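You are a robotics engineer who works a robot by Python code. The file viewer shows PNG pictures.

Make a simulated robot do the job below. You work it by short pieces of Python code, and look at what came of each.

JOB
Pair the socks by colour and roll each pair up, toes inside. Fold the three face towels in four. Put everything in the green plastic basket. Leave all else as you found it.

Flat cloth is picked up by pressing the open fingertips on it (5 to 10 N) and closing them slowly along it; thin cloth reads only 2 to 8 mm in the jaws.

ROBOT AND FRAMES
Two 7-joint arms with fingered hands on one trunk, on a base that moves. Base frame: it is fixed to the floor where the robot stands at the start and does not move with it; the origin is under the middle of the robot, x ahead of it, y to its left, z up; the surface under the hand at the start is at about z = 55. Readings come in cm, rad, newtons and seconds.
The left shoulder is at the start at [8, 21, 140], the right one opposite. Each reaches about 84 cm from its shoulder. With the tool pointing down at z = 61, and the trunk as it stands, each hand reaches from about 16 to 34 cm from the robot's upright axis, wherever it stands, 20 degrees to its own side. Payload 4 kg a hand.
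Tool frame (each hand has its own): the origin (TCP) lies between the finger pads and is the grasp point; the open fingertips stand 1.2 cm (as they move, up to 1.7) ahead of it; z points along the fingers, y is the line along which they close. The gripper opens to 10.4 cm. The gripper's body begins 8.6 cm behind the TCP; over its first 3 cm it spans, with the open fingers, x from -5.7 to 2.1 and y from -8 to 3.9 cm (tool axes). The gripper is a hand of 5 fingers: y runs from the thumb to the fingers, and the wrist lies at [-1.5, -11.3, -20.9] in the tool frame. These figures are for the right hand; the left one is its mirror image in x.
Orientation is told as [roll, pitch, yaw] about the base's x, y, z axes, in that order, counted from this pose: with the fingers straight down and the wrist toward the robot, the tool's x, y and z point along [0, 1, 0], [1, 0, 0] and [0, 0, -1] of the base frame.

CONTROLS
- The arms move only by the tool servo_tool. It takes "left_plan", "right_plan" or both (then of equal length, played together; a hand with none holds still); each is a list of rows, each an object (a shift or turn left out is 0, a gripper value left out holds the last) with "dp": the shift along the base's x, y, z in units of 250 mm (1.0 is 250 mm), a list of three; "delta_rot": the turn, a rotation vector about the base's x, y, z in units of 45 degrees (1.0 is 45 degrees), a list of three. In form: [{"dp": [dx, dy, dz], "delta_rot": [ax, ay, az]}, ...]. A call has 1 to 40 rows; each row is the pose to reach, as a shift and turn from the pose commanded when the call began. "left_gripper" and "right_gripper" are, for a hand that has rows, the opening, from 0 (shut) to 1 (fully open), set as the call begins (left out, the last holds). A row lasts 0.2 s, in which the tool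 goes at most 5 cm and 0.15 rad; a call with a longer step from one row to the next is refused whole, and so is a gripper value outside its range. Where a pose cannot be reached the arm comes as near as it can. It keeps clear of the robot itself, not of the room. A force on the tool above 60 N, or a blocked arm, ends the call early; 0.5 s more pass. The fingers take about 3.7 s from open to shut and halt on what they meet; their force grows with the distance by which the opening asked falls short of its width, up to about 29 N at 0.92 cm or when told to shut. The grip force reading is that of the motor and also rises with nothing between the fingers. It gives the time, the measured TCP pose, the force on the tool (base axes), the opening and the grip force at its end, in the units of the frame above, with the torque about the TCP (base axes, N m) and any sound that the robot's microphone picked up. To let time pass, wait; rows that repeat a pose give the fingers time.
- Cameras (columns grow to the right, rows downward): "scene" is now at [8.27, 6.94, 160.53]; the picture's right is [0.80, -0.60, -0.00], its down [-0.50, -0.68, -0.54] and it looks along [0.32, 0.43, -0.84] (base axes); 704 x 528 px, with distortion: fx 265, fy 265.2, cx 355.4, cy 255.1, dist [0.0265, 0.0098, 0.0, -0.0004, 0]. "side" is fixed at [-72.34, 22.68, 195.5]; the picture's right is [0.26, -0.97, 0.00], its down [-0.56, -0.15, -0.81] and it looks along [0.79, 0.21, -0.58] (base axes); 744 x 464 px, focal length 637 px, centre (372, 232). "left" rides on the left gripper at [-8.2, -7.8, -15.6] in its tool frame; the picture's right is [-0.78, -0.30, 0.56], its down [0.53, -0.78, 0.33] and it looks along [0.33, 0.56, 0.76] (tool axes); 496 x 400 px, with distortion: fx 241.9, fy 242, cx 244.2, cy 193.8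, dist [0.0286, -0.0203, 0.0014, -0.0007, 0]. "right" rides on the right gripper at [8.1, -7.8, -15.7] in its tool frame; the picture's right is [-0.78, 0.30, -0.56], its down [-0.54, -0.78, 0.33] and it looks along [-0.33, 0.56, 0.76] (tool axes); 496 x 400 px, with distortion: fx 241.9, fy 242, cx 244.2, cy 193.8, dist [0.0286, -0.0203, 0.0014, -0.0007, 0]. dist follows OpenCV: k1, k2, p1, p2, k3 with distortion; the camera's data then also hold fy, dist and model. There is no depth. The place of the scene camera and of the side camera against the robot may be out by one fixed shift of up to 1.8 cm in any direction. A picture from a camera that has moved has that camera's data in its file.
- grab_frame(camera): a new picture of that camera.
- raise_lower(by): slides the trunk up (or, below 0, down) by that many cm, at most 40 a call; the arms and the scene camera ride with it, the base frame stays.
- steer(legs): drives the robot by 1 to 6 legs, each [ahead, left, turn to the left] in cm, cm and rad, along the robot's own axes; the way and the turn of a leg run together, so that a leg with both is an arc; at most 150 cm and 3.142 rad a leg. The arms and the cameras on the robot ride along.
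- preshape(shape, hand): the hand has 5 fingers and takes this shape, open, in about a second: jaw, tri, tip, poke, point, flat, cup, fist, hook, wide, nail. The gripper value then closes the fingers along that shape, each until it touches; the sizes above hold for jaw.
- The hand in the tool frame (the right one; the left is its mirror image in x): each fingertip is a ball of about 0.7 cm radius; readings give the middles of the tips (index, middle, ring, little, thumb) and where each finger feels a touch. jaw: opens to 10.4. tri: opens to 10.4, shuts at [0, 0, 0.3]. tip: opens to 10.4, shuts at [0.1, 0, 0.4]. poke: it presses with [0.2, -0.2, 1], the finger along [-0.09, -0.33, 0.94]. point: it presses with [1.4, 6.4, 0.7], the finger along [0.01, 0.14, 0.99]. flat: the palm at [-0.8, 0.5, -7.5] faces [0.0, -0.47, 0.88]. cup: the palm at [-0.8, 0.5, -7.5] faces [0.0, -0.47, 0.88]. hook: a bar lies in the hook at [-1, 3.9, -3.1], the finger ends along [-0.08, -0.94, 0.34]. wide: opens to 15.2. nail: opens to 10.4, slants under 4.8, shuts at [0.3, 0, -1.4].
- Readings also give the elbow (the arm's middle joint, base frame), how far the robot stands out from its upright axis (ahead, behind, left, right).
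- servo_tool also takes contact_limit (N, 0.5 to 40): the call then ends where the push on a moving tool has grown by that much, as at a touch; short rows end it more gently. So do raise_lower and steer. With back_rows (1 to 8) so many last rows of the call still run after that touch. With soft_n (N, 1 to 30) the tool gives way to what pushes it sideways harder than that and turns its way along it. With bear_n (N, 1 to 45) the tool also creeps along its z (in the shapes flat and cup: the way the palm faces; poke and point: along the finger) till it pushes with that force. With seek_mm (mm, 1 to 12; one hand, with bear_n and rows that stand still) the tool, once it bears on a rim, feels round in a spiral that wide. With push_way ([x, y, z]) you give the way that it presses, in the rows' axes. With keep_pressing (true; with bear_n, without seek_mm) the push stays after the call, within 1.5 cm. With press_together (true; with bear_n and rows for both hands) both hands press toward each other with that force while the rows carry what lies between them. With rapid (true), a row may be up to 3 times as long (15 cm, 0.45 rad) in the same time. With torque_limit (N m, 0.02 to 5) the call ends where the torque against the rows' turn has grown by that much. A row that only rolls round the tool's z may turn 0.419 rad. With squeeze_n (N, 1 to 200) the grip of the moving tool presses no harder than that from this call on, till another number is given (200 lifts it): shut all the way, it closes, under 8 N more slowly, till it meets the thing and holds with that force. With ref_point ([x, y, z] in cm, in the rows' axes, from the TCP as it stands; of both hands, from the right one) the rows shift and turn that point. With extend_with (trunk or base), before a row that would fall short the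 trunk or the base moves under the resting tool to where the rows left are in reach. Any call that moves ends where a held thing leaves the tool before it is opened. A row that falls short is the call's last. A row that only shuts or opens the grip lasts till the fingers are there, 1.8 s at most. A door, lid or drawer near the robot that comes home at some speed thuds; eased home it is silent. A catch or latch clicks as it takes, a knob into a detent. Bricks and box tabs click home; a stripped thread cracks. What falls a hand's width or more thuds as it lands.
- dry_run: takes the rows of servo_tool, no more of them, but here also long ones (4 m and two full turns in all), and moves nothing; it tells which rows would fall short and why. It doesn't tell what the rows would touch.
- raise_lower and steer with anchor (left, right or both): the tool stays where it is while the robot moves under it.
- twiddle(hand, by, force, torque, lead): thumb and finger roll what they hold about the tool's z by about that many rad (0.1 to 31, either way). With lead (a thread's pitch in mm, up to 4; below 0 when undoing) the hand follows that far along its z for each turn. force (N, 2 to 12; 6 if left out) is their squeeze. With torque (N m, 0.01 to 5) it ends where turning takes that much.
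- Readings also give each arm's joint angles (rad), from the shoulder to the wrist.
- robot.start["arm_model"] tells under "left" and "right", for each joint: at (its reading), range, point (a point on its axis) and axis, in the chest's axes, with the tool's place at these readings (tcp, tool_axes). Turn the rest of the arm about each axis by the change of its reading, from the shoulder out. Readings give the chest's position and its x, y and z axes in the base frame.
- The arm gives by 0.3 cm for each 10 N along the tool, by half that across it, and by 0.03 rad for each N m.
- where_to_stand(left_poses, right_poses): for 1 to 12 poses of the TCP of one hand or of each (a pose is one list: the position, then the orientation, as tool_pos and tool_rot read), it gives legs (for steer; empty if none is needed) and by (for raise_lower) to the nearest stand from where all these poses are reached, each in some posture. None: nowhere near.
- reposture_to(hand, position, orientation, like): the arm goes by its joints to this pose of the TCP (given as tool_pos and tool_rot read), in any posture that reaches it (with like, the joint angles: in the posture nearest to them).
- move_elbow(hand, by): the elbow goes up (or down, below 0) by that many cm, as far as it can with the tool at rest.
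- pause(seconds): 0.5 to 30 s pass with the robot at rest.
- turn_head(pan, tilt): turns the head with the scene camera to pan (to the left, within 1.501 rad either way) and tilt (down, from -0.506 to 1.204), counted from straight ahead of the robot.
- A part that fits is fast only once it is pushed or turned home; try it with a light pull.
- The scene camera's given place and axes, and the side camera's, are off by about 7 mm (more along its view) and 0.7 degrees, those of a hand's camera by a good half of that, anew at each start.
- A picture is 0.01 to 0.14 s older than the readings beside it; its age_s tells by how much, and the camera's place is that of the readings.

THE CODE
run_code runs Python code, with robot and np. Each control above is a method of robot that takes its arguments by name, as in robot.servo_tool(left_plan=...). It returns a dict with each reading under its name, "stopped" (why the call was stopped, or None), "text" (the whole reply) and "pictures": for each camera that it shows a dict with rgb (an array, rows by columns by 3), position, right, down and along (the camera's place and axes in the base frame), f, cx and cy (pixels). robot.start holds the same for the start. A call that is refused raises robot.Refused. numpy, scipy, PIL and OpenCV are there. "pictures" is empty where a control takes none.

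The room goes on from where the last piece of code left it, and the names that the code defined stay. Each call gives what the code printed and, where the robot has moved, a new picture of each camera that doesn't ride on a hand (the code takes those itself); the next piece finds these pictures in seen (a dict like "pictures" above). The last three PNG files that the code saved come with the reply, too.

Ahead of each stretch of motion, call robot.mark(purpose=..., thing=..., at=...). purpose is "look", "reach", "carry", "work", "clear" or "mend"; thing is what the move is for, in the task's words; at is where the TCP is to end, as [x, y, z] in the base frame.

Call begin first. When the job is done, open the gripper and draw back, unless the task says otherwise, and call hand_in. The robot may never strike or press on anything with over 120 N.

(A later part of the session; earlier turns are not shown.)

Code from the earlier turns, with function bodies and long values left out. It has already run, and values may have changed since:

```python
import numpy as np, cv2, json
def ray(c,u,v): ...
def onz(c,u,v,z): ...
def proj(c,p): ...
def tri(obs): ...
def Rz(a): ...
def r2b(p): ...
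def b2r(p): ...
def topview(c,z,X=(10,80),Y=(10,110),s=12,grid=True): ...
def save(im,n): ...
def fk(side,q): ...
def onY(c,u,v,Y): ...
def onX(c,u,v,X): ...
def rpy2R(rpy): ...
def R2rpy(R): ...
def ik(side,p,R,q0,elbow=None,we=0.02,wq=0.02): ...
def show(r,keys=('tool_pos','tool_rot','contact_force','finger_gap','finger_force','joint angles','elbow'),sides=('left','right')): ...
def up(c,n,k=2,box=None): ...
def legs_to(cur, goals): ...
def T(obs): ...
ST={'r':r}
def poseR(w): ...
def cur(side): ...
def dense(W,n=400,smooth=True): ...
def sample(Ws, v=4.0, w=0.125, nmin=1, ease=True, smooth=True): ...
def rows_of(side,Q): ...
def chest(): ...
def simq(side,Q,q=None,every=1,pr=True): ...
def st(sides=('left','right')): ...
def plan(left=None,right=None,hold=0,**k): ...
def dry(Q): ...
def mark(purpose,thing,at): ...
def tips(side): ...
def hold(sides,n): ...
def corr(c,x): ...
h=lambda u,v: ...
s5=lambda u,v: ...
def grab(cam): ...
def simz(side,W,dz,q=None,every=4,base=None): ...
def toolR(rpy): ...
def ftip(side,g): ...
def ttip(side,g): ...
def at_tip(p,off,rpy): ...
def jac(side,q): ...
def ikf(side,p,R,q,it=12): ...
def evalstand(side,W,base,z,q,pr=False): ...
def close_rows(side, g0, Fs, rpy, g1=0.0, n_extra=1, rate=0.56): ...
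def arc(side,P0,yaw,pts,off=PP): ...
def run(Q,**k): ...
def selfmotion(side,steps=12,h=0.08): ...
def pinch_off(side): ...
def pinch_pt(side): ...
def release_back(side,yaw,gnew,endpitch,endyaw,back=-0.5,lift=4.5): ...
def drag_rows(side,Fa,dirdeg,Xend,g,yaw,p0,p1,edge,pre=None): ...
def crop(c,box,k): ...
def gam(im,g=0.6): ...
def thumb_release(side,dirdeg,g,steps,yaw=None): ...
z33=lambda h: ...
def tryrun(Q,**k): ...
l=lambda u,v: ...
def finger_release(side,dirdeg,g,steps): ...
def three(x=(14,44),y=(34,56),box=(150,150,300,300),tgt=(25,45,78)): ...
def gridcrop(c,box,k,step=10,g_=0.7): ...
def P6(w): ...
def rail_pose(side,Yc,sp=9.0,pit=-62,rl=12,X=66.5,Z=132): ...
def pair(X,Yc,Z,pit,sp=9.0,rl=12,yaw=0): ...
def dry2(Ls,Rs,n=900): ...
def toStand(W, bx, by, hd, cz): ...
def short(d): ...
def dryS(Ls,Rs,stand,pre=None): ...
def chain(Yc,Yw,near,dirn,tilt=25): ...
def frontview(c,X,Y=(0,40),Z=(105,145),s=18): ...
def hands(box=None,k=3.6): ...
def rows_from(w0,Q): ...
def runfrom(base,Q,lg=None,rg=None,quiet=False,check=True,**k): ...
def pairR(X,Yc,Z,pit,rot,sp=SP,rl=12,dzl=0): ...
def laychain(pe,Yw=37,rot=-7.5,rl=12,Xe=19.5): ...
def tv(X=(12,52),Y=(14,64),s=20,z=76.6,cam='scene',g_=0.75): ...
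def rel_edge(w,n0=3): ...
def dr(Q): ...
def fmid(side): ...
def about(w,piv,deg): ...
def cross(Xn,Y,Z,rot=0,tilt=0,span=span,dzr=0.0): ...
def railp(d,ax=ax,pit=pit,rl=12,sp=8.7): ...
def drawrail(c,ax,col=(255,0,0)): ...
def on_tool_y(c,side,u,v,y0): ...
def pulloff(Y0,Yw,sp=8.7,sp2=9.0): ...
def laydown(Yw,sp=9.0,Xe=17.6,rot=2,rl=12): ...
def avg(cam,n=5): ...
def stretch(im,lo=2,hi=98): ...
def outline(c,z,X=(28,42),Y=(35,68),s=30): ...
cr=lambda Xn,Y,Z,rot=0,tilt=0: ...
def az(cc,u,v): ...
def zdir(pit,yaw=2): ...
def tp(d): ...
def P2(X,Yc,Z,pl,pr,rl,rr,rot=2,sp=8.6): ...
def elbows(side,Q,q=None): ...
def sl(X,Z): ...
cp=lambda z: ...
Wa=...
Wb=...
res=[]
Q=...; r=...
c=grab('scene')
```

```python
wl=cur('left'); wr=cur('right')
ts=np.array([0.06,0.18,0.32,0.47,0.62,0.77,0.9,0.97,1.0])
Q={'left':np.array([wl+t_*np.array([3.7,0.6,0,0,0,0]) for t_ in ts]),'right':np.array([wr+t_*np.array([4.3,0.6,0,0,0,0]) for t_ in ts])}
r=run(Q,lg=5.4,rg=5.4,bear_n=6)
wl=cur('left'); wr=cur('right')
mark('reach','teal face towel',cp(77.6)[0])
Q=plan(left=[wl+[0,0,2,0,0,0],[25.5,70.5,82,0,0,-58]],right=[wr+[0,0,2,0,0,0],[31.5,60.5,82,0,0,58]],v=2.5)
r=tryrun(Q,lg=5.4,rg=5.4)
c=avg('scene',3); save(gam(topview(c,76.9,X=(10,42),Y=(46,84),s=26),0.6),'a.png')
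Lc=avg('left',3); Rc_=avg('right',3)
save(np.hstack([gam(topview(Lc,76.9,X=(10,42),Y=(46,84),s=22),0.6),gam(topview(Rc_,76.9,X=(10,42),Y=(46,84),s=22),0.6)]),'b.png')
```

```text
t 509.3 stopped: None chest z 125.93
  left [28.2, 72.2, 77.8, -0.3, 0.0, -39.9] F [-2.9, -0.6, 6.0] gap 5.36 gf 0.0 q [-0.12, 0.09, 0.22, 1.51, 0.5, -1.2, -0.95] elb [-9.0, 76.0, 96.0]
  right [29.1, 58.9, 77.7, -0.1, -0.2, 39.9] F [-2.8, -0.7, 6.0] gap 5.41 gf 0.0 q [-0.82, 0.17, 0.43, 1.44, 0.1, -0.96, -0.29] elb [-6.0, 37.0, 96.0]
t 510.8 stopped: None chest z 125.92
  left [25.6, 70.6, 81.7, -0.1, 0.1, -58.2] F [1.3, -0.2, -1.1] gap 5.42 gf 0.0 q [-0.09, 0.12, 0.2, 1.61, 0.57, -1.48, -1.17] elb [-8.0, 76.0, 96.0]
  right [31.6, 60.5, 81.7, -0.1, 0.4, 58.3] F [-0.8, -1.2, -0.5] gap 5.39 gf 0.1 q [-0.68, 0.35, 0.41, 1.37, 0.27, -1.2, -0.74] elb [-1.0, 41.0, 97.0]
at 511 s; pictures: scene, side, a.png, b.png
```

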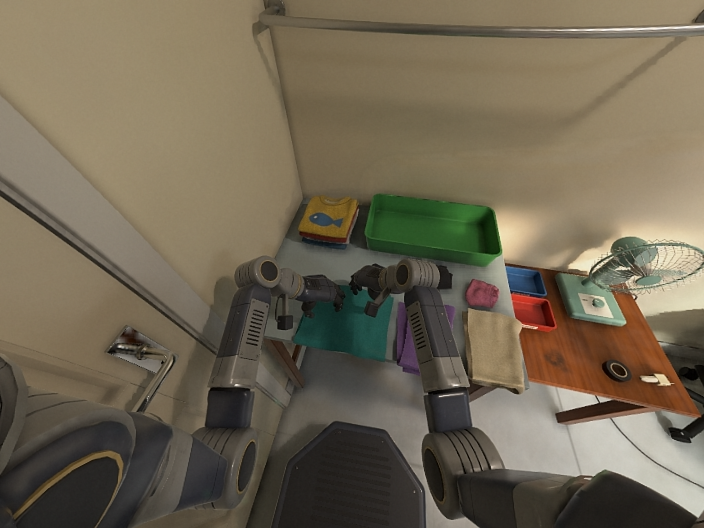

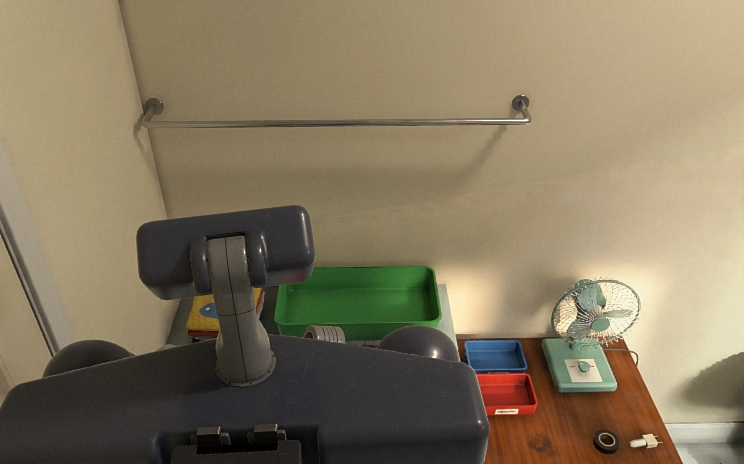

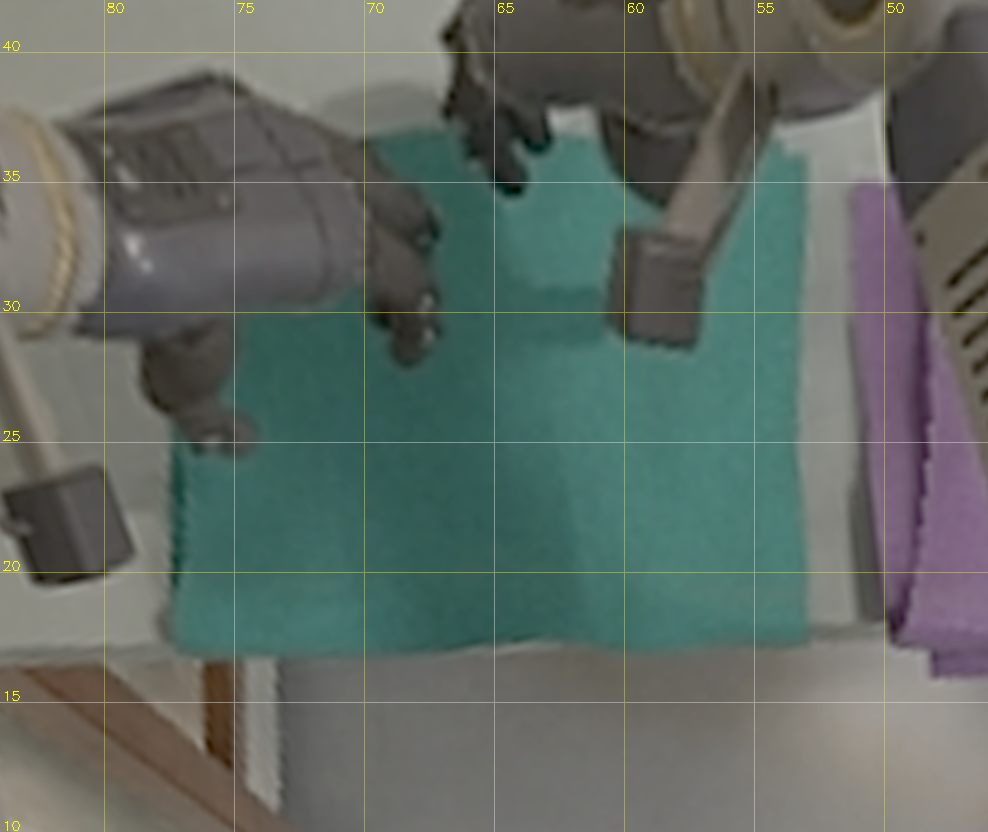

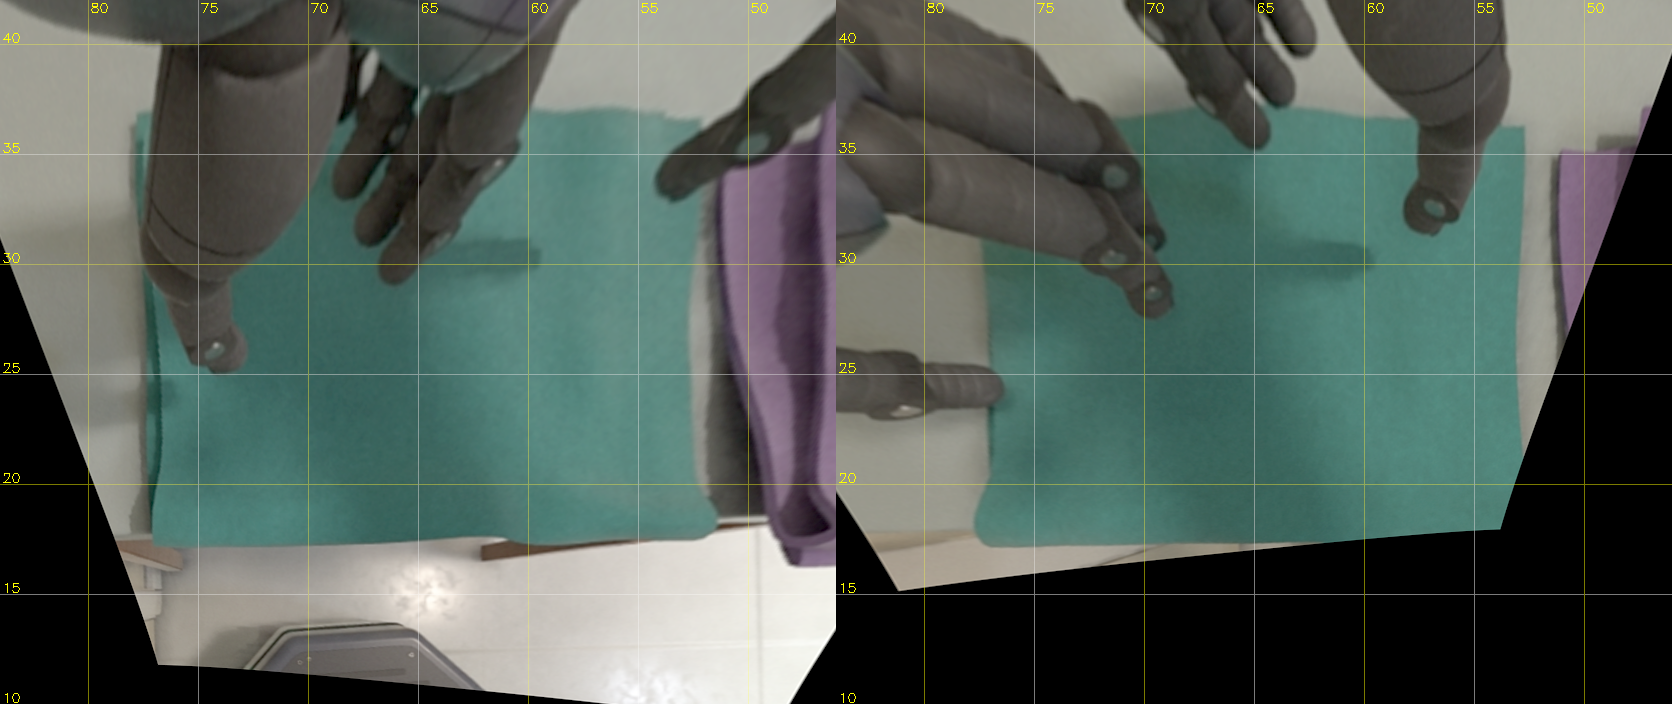

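```python
cp=lambda z: cr(21.0,65.6,z,1.8)
Q=plan(left=[cp(80.8)[0],cp(78.6)[0]],right=[cp(80.8)[1],cp(78.6)[1]])
Q={s:np.vstack([Q[s],[cp(z)[i] for z in (78.1,77.75,77.55,77.55)]]) for i,s in enumerate(('left','right'))}
el,q=elbows('left',Q['left']); print(el[:,1].max())
r=tryrun(Q,lg=5.4,rg=5.4)
for s in ('left','right'): print(s,b2r(tips(s)).round(2).tolist())
ok=r is not None and all(3<ST['r'][s+'_contact_force'][2]<12 for s in ('left','right'))
if ok:
    mark('work','teal face towel',cur('left'))
    r=run(hold(['left','right'],11),lg=0,rg=0,bear_n=7,squeeze_n=14)
    for s in ('left','right'):
        t=np.array(ST['r'][s+'_fingertips']); print(s,np.linalg.norm(t[0]-t[4]).round(2),b2r(tips(s)).round(2).tolist())
c=grab('scene'); save(gam(topview(c,76.9,X=(10,42),Y=(46,84),s=22),0.6),'a.png'); save(gam(hands(),0.7),'b.png')
```

```text
75.63828031138188
t 513.0 stopped: None chest z 125.94
  left [21.0, 65.4, 77.8, 0.4, 0.0, -89.7] F [0.7, -0.3, 6.3] gap 5.42 gf 0.0 q [-0.14, 0.13, 0.1, 1.47, 0.63, -1.6, -1.58] elb [-8.0, 76.0, 96.0]
  right [32.3, 65.8, 77.7, 0.3, -0.1, 90.5] F [-0.1, 0.0, 4.1] gap 5.41 gf 0.0 q [-0.54, 0.62, 0.32, 0.85, 0.45, -1.26, -1.35] elb [6.0, 44.0, 100.0]
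left [[20.46, 62.04, 77.37], [22.1, 62.07, 77.49], [23.8, 62.08, 77.83], [25.24, 61.9, 79.1], [21.13, 68.95, 77.49]]
right [[31.69, 69.21, 77.38], [33.34, 69.21, 77.3], [35.04, 69.18, 77.78], [36.4, 69.51, 78.89], [32.26, 62.28, 77.46]]
t 518.2 stopped: None chest z 125.92
  left [21.1, 65.3, 77.8, 0.6, 0.0, -89.7] F [2.1, -2.1, 6.6] gap 0.54 gf 15.1 q [-0.14, 0.14, 0.1, 1.46, 0.63, -1.6, -1.58] elb [-8.0, 76.0, 96.0]
  right [32.4, 65.8, 77.7, 0.0, -0.4, 90.5] F [-0.5, -0.3, 6.9] gap 0.0 gf 13.8 q [-0.54, 0.62, 0.32, 0.85, 0.46, -1.25, -1.36] elb [6.0, 44.0, 100.0]
left 2.37 [[20.58, 64.59, 77.53], [22.26, 64.79, 77.43], [23.98, 65.01, 77.73], [25.46, 65.07, 79.05], [21.33, 66.84, 77.55]]
right 2.1 [[31.63, 66.44, 77.17], [33.35, 66.15, 77.17], [35.21, 65.8, 77.63], [36.54, 66.08, 78.92], [32.09, 64.41, 77.4]]
at 518 s; pictures: scene, side, a.png, b.png
```

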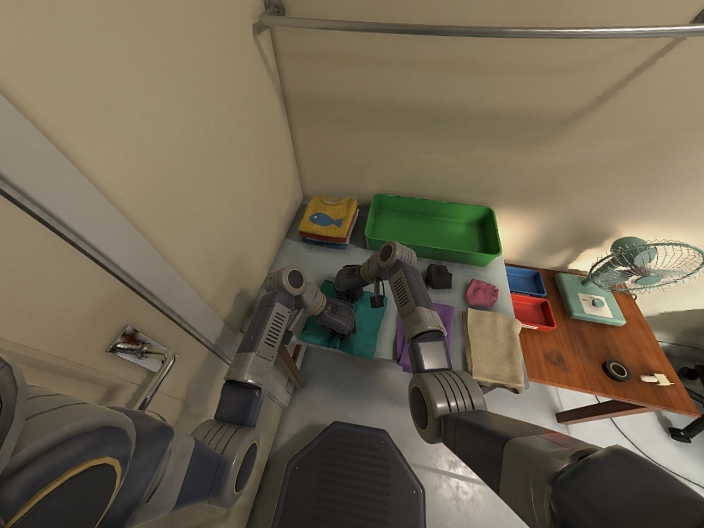

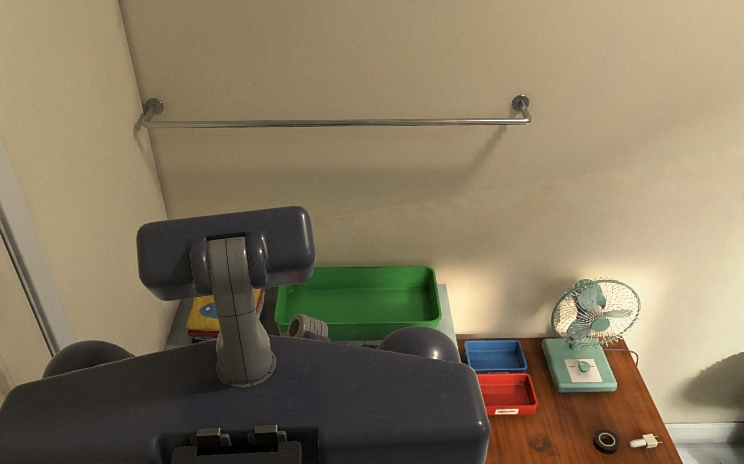

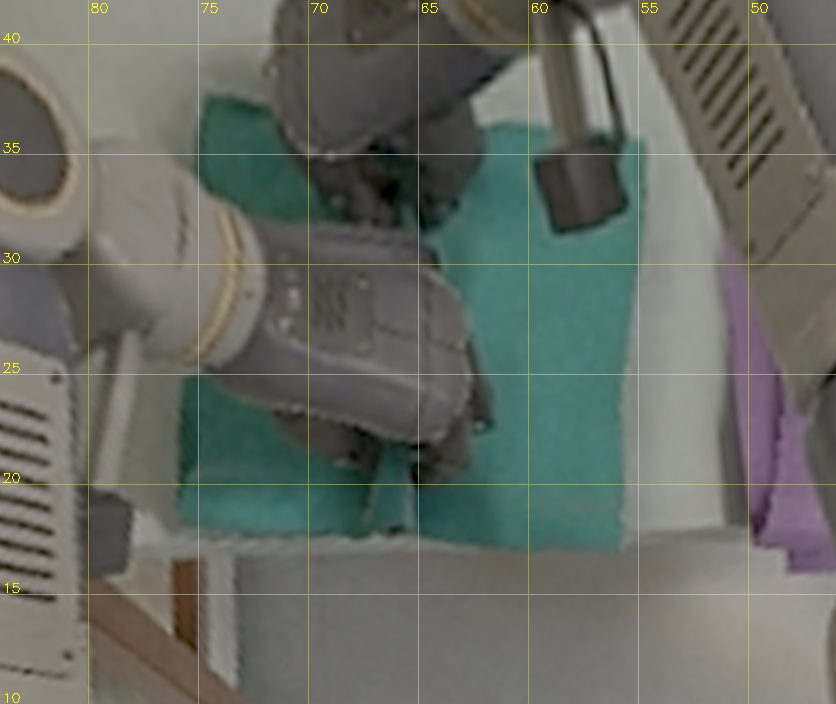

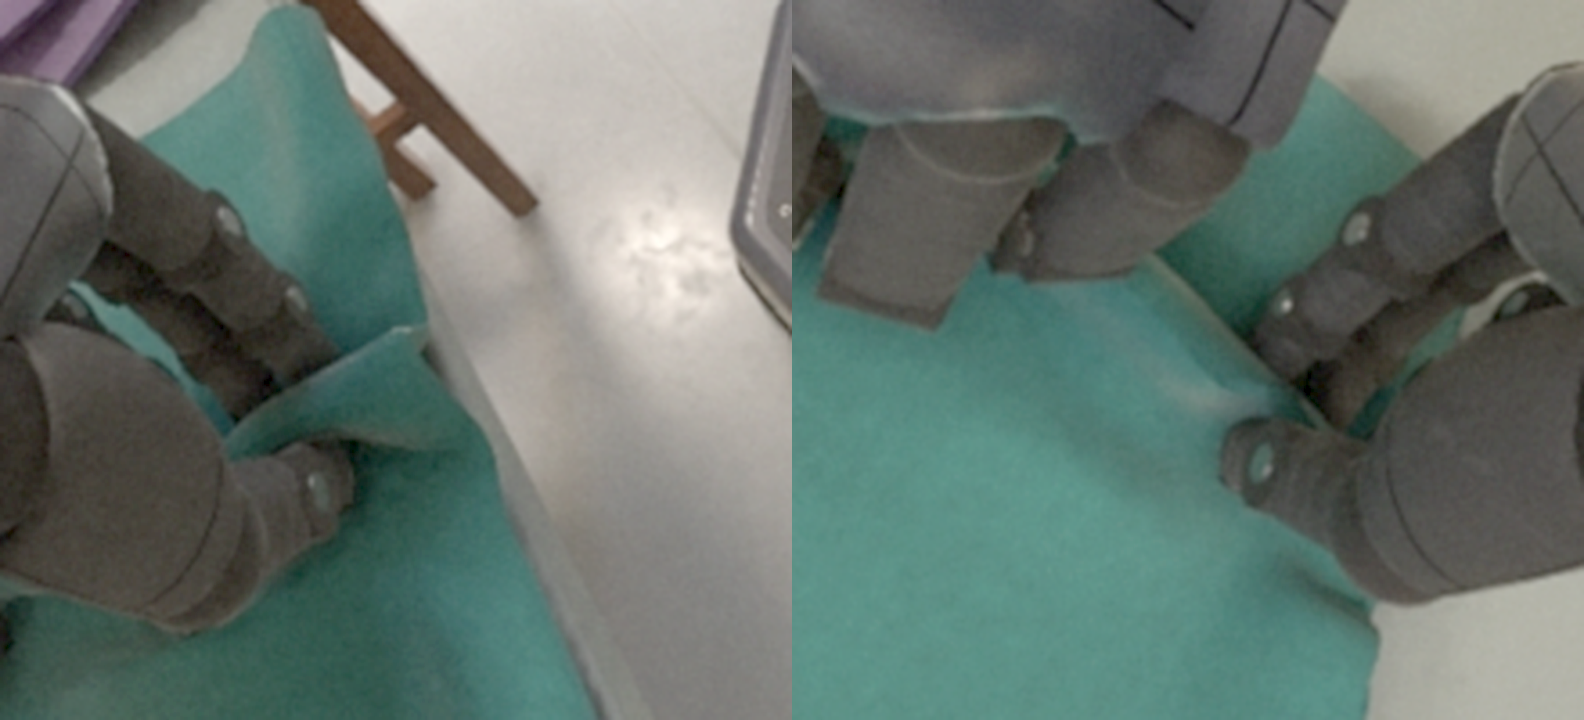

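```python
ups=[cr(21.1,65.6,80.5,2),cr(21.1,66.5,85.5,2),cr(21.0,71,89.8,2)]
lay=[cr(21.2,70,87.7,2,1),cr(21.3,67.2,86.4,2,5),cr(20.7,63.8,85.1,2,10),cr(19.8,59.9,82.5,2,15),cr(19.4,57.0,79.9,2,19),cr(19.4,55.3,78.5,2,21)]
Qa=plan(left=[a for a,b in ups+lay],right=[b for a,b in ups+lay],v=2.0); print(dr(Qa)); el,q=elbows('left',Qa['left']); print(el[:,1].max())
mark('work','teal face towel',lay[-1][0])
Q=plan(left=[a for a,b in ups],right=[b for a,b in ups],v=1.6)
r=tryrun(Q,lg=0,rg=0,squeeze_n=14)
c=grab('scene'); Lc=grab('left'); Rc_=grab('right'); save(np.hstack([gridcrop(c,(270,225,410,365),5,g_=0.6),gam(topview(c,79,X=(12,47),Y=(53,88),s=20),0.6)[:700]]),'a.png')
save(np.hstack([gridcrop(Lc,(120,160,420,400),3,step=20,g_=0.6),gridcrop(Rc_,(0,140,300,380),3,step=20,g_=0.6)]),'b.png')
for s in ('left','right'):
    t=np.array(ST['r'][s+'_fingertips']); print(s,np.linalg.norm(t[0]-t[4]).round(2))
```

```text
OK
77.1478569822892
t 520.9 stopped: None chest z 125.83
  left [20.9, 71.0, 89.5, -0.2, 0.0, -89.8] F [0.4, -1.0, -3.1] gap 0.42 gf 14.2 q [0.12, 0.27, -0.0, 1.73, 0.71, -2.01, -1.44] elb [-4.0, 77.0, 96.0]
  right [32.2, 71.2, 89.3, 0.1, 0.3, 90.5] F [-1.4, -1.5, -0.5] gap 0.0 gf 13.6 q [-0.62, 0.76, 0.25, 1.02, 0.39, -1.46, -1.08] elb [8.0, 47.0, 103.0]
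left 2.31
right 2.1
at 521 s; pictures: scene, side, a.png, b.png
```

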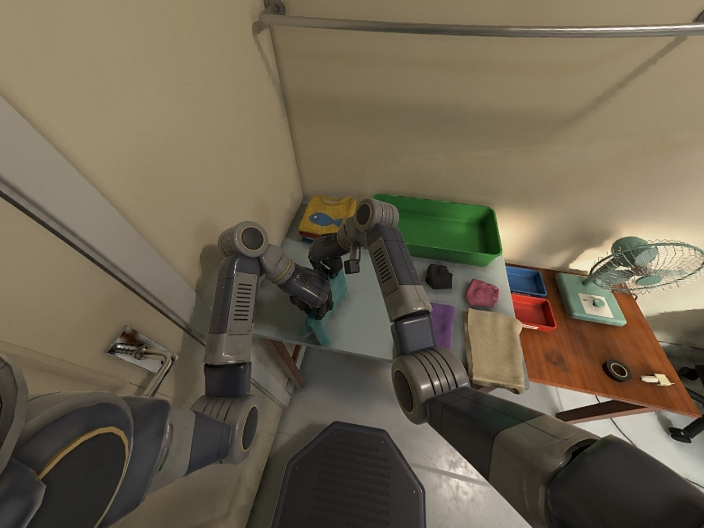

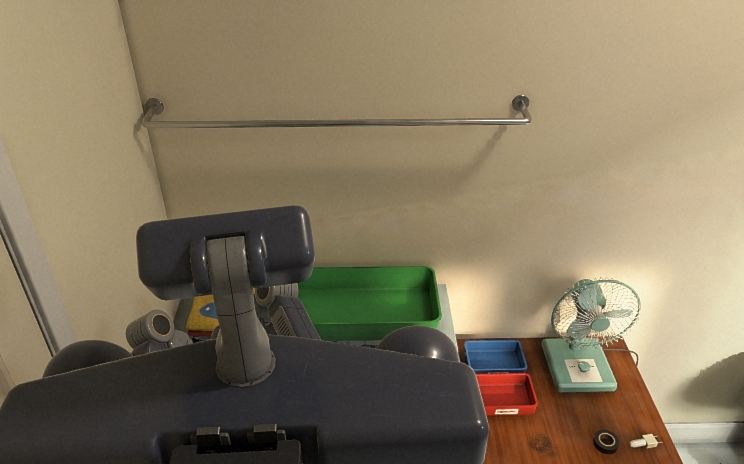

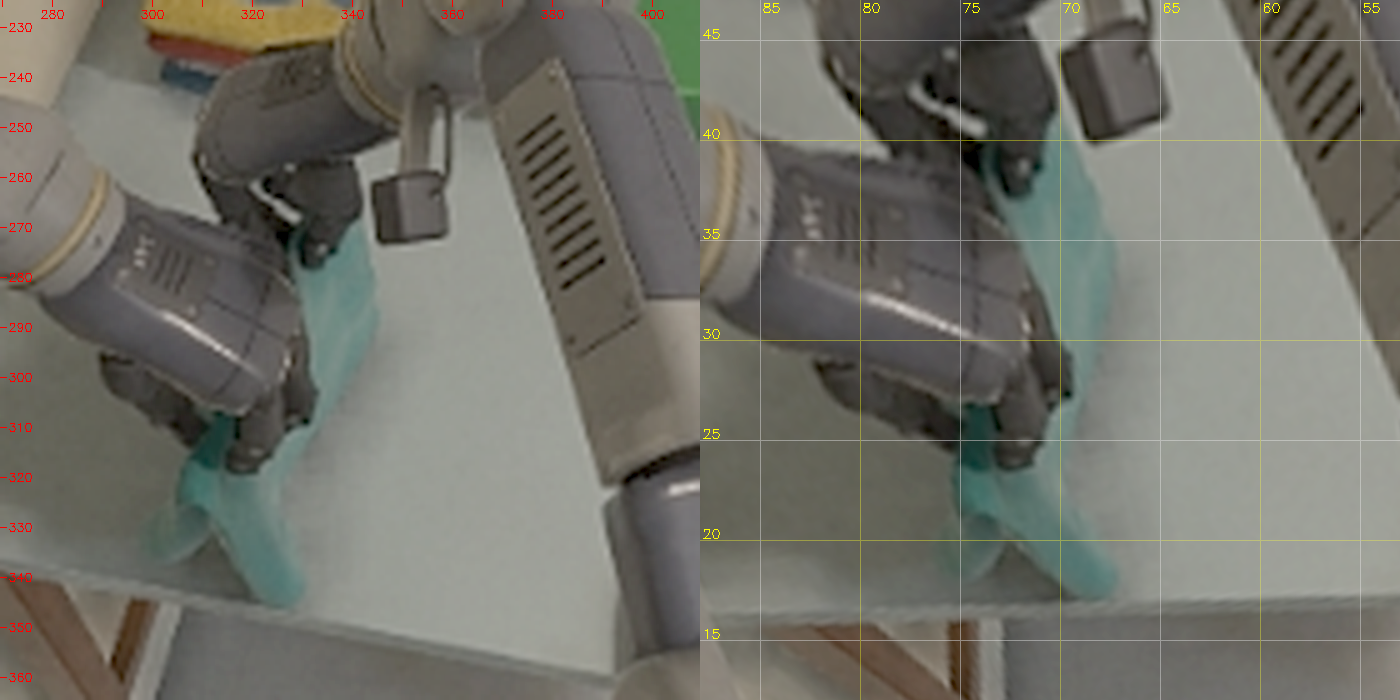

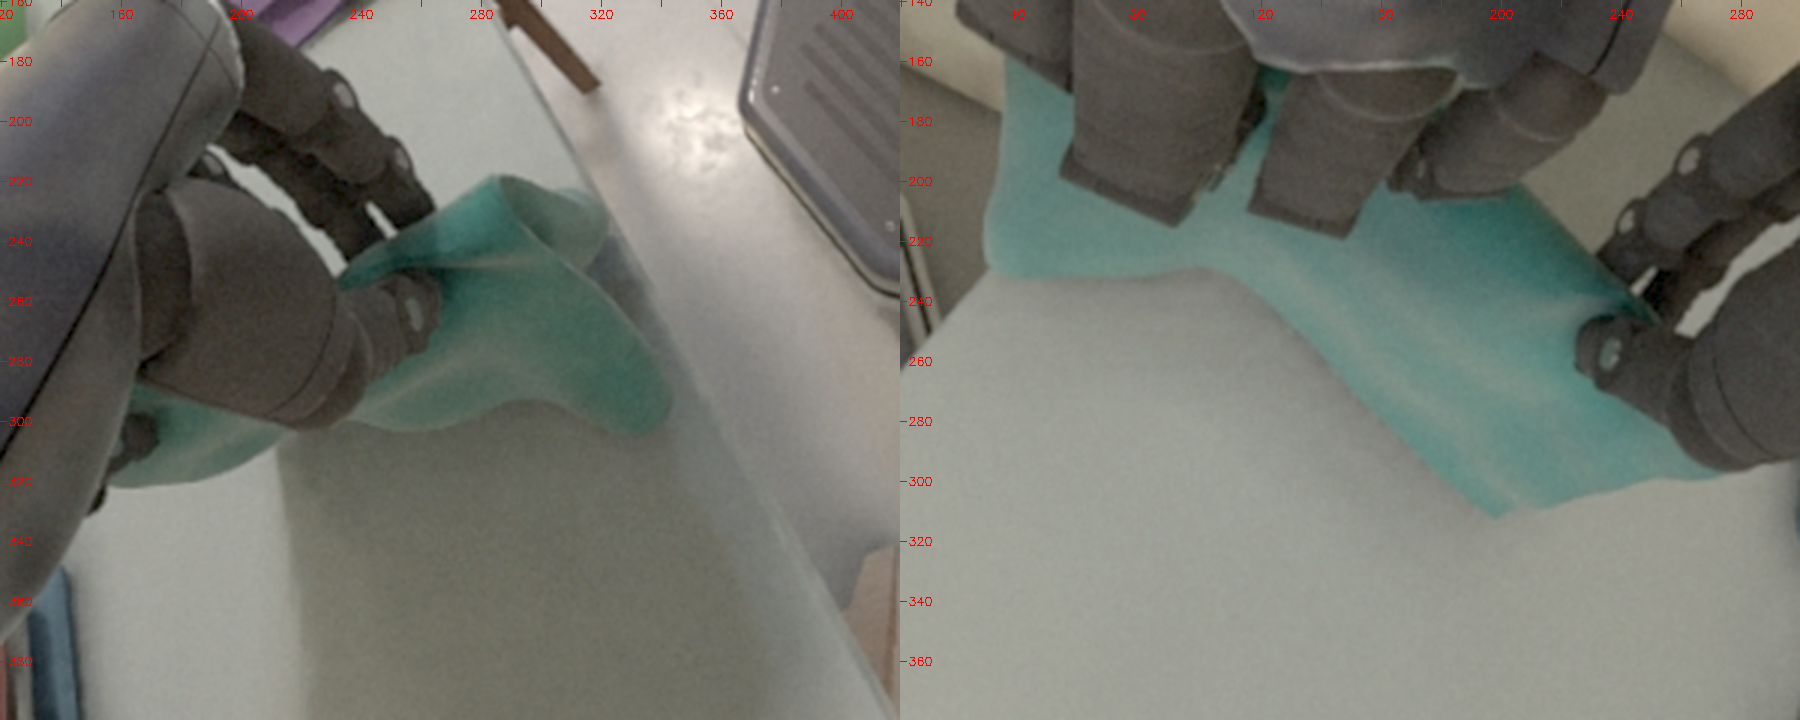

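```python
print(T([(Lc,321,229),(c,328,345),(Rc_,33,228)]),T([(Lc,338,303),(c,300,335)]))
Q=plan(left=[a for a,b in lay],right=[b for a,b in lay],v=1.3)
r=tryrun(Q,lg=0,rg=0,squeeze_n=14)
c=grab('scene'); save(np.hstack([gam(crop(c,(290,240,430,380),5),0.6),gam(topview(c,77.5,X=(12,47),Y=(42,77),s=20),0.6)[:700]]),'a.png')
save(np.hstack([gam(crop(grab('left'),(120,140,420,400),3),0.6),gam(crop(grab('right'),(0,140,300,400),3),0.6)]),'b.png')
```

```text
(array([18.2, 67.8, 76. ]), [0.26, 0.3, 0.26]) (array([19.5, 75.9, 76.7]), [0.35, 0.35])
t 527.0 stopped: None chest z 125.88
  left [19.4, 55.0, 78.5, -0.1, 21.3, -89.2] F [2.5, 0.2, 1.8] gap 0.36 gf 13.7 q [-0.34, 0.28, -0.34, 1.43, 0.31, -1.53, -0.94] elb [-3.0, 75.0, 96.0]
  right [30.7, 55.4, 78.6, -0.2, -21.1, 91.1] F [-1.2, 1.3, 3.2] gap 0.0 gf 14.3 q [-0.31, 0.42, 0.5, 1.01, 0.82, -1.52, -1.77] elb [2.0, 39.0, 98.0]
at 528 s; pictures: scene, side, a.png, b.png
```

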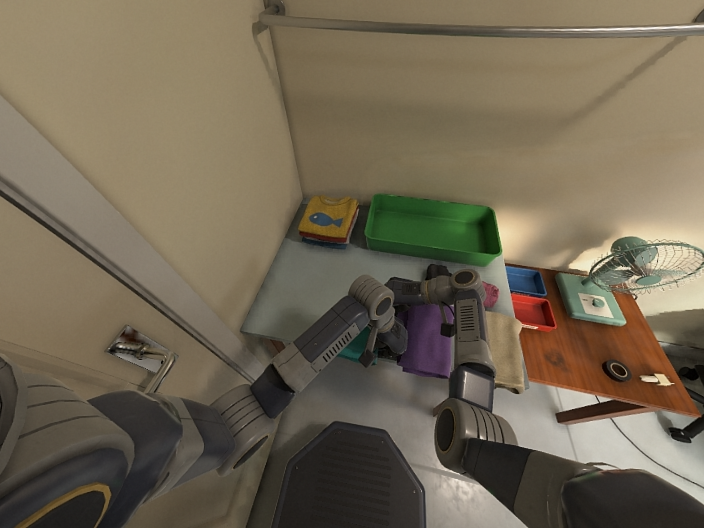

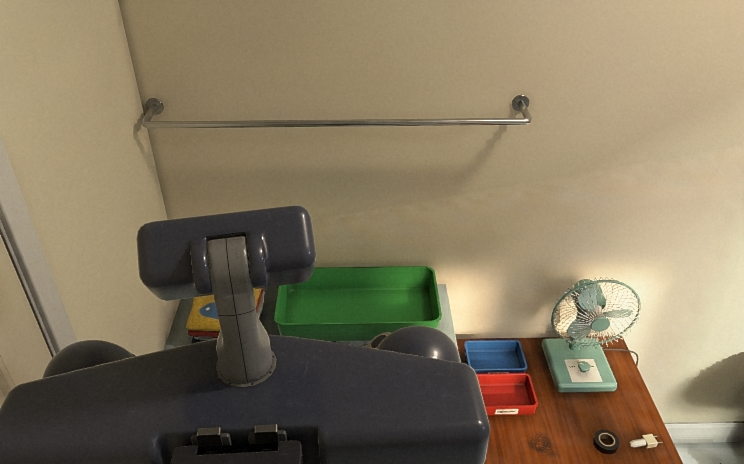

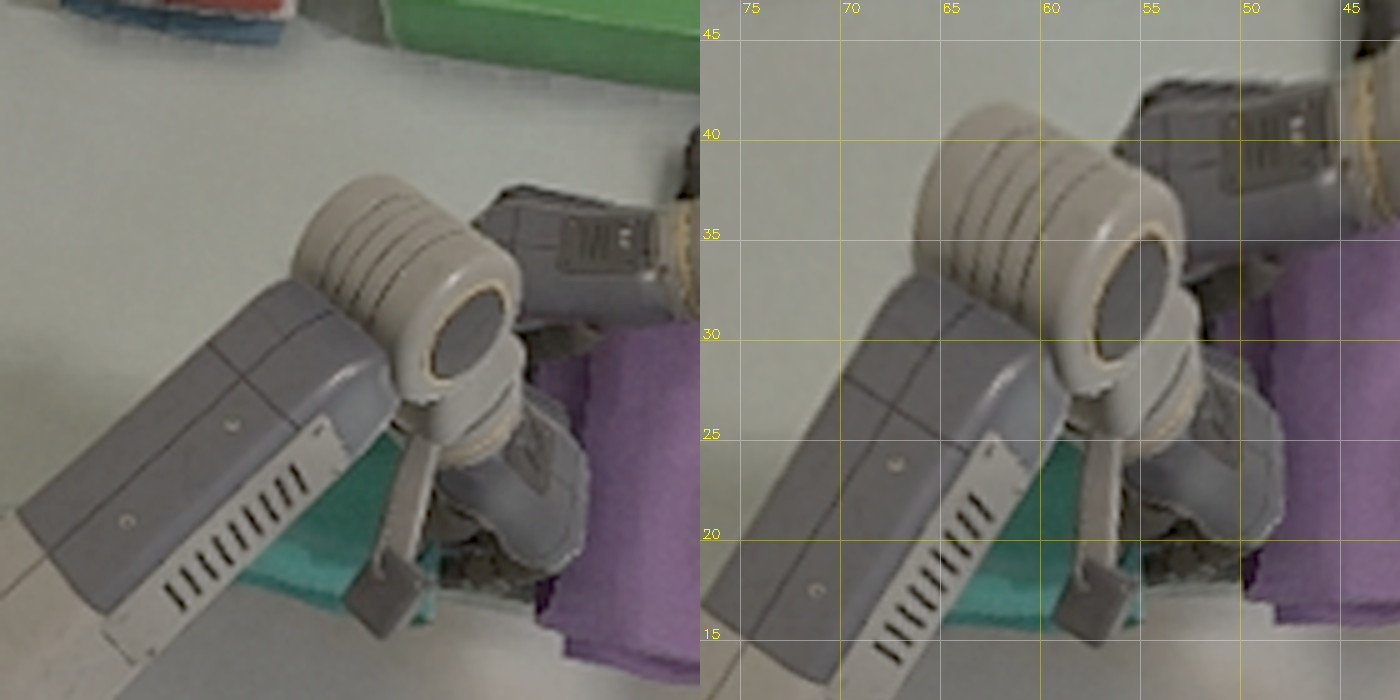

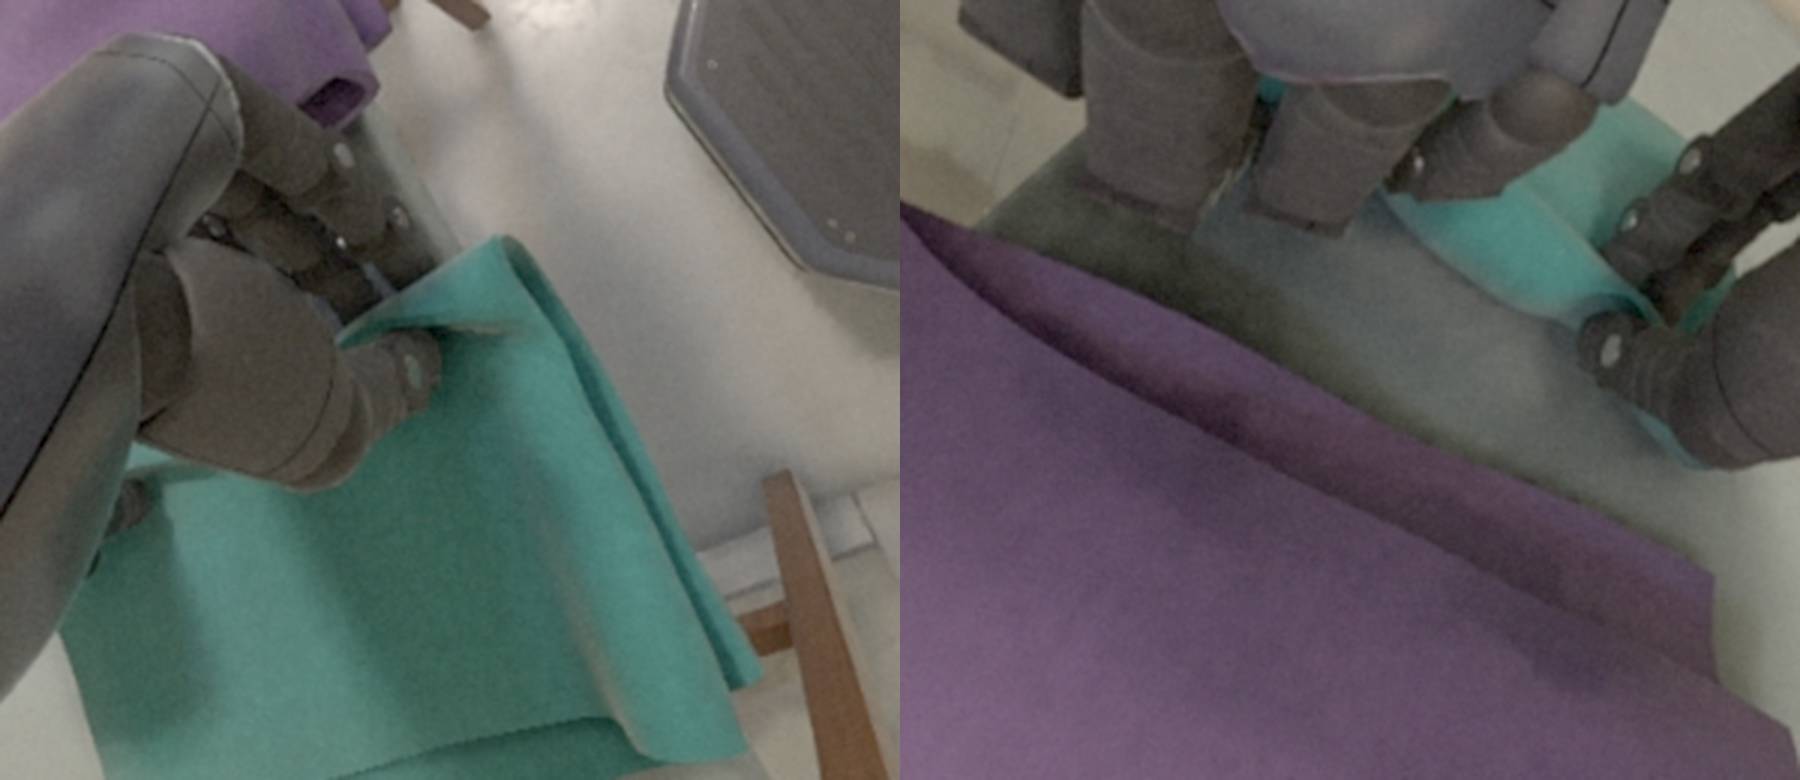

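```python
Y0=55.2
rl_=[cr(19.4,Y0-dy,z,2,t) for dy,z,t in [(0.35,78.6,20),(0.8,78.7,19),(1.25,78.85,18),(1.7,79.1,16),(2.1,79.45,14),(2.5,80.0,12),(2.6,81.2,10),(2.0,83,7)]]
Q1={'left':np.array([a for a,b in rl_]),'right':np.array([b for a,b in rl_])}
Q2=sample({'left':[rl_[-1][0],[20,58,86,0,0,-78],[21,69,89,0,-10,-45]],'right':[rl_[-1][1],[30,51,87,0,-8,80],[26,43,89,0,-14,45]]})
Q={s:np.vstack([Q1[s],Q2[s]]) for s in Q1}
el,q=elbows('left',Q['left']); print(el[:,1].max())
mark('clear','teal face towel',Q['left'][-1])
r=tryrun(Q,lg=3.2,rg=3.2)
c=avg('scene',4); save(np.hstack([gam(crop(c,(300,250,440,390),5),0.6),gam(topview(c,77.3,X=(12,47),Y=(40,75),s=20),0.6)[:700]]),'a.png')
save(np.hstack([gam(grab('left')['rgb'],0.6),gam(grab('right')['rgb'],0.6)]),'b.png')
```

```text
76.19841983030712
t 532.2 stopped: None chest z 125.87
  left [21.0, 69.0, 88.9, 0.0, -9.9, -45.2] F [0.0, -1.0, -2.4] gap 3.18 gf 0.1 q [0.08, -0.14, 0.06, 2.03, 0.67, -1.4, -0.93] elb [-16.0, 75.0, 96.0]
  right [25.9, 43.0, 89.0, 0.3, -13.7, 44.9] F [-0.8, -2.0, -0.6] gap 3.25 gf 0.0 q [-0.36, -0.13, 0.53, 1.97, 0.74, -1.26, -0.88] elb [-13.0, 33.0, 96.0]
at 532 s; pictures: scene, side, a.png, b.png
```

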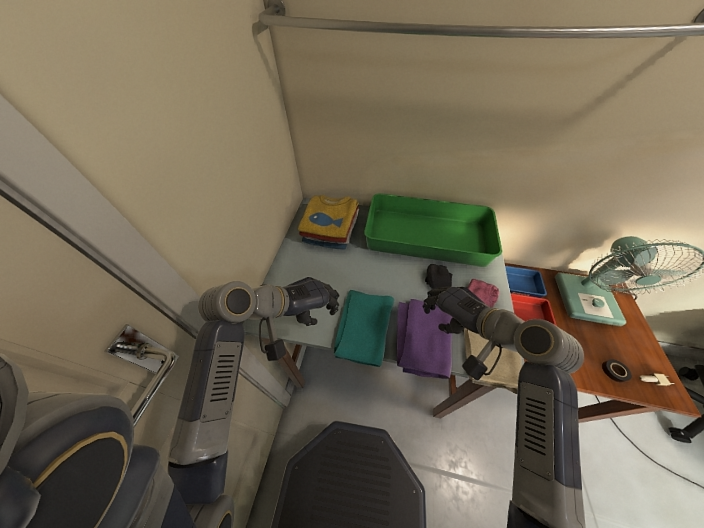

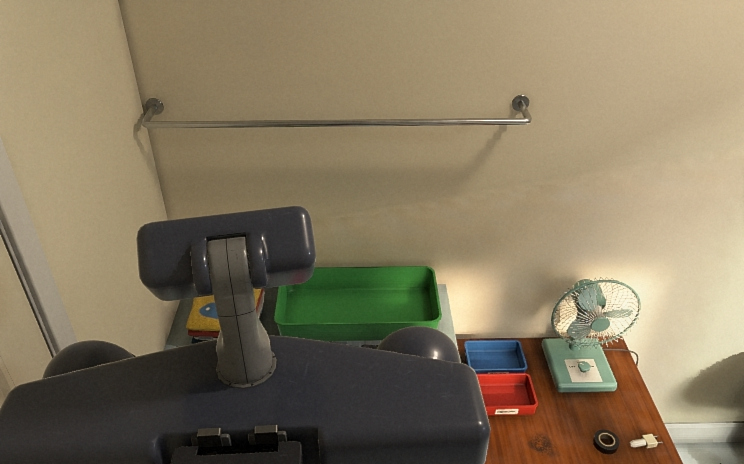

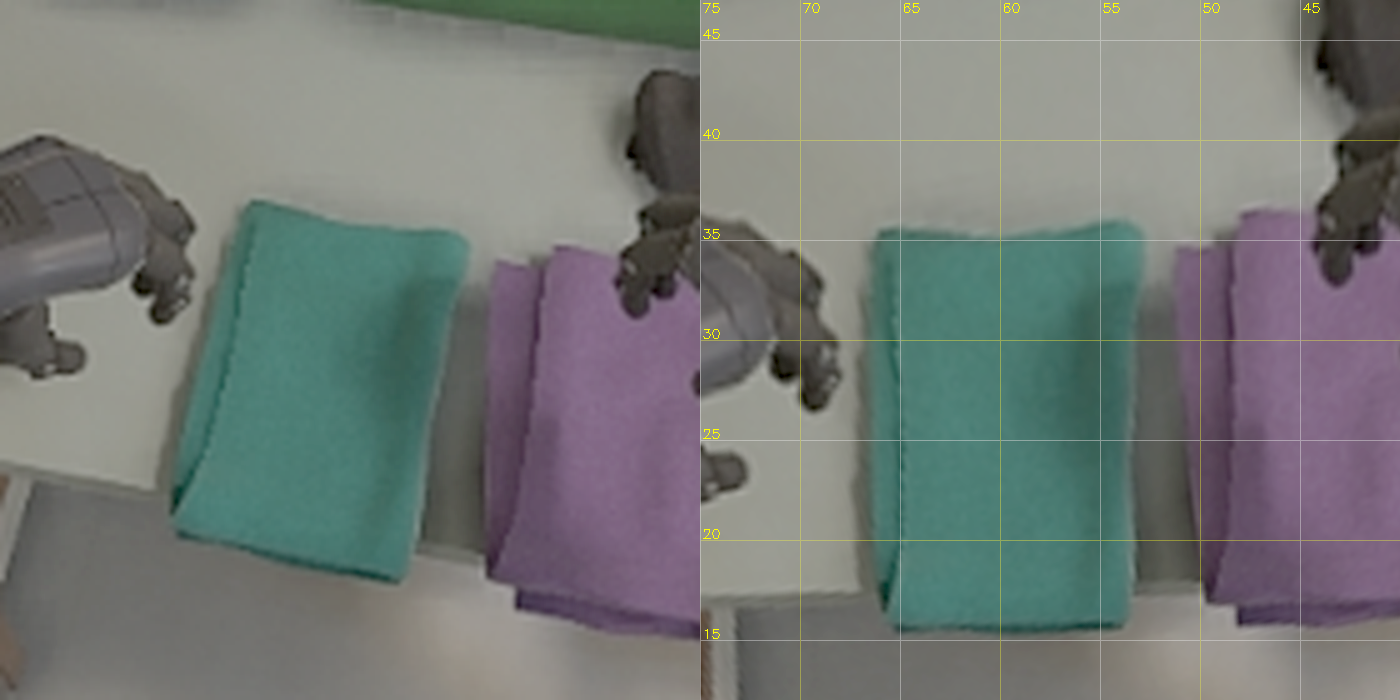

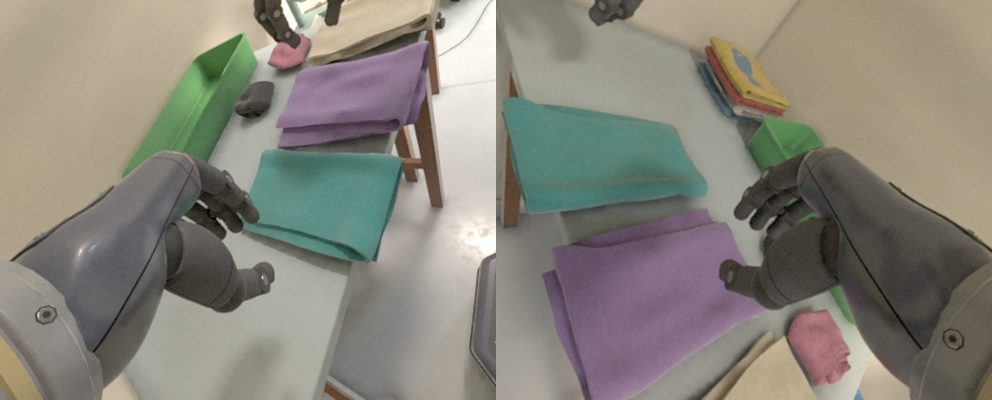

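```python
Lc=avg('left',5); Rc_=avg('right',5); c=avg('scene',5); s_=avg('side',5)
save(gridcrop(Lc,(230,0,450,275),5,g_=0.55),'a.png')
save(np.vstack([gridcrop(s_,(265,255,455,350),8,g_=0.7),gridcrop(c,(355,185,545,280),8,g_=0.7)]),'b.png')
save(np.hstack([gam(topview(c,85,X=(46,78),Y=(18,70),s=16),0.7),gam(topview(s_,85,X=(46,78),Y=(18,70),s=16),0.7)]),'c.png')
```

```text
at 532 s; pictures: a.png, b.png, c.png
```

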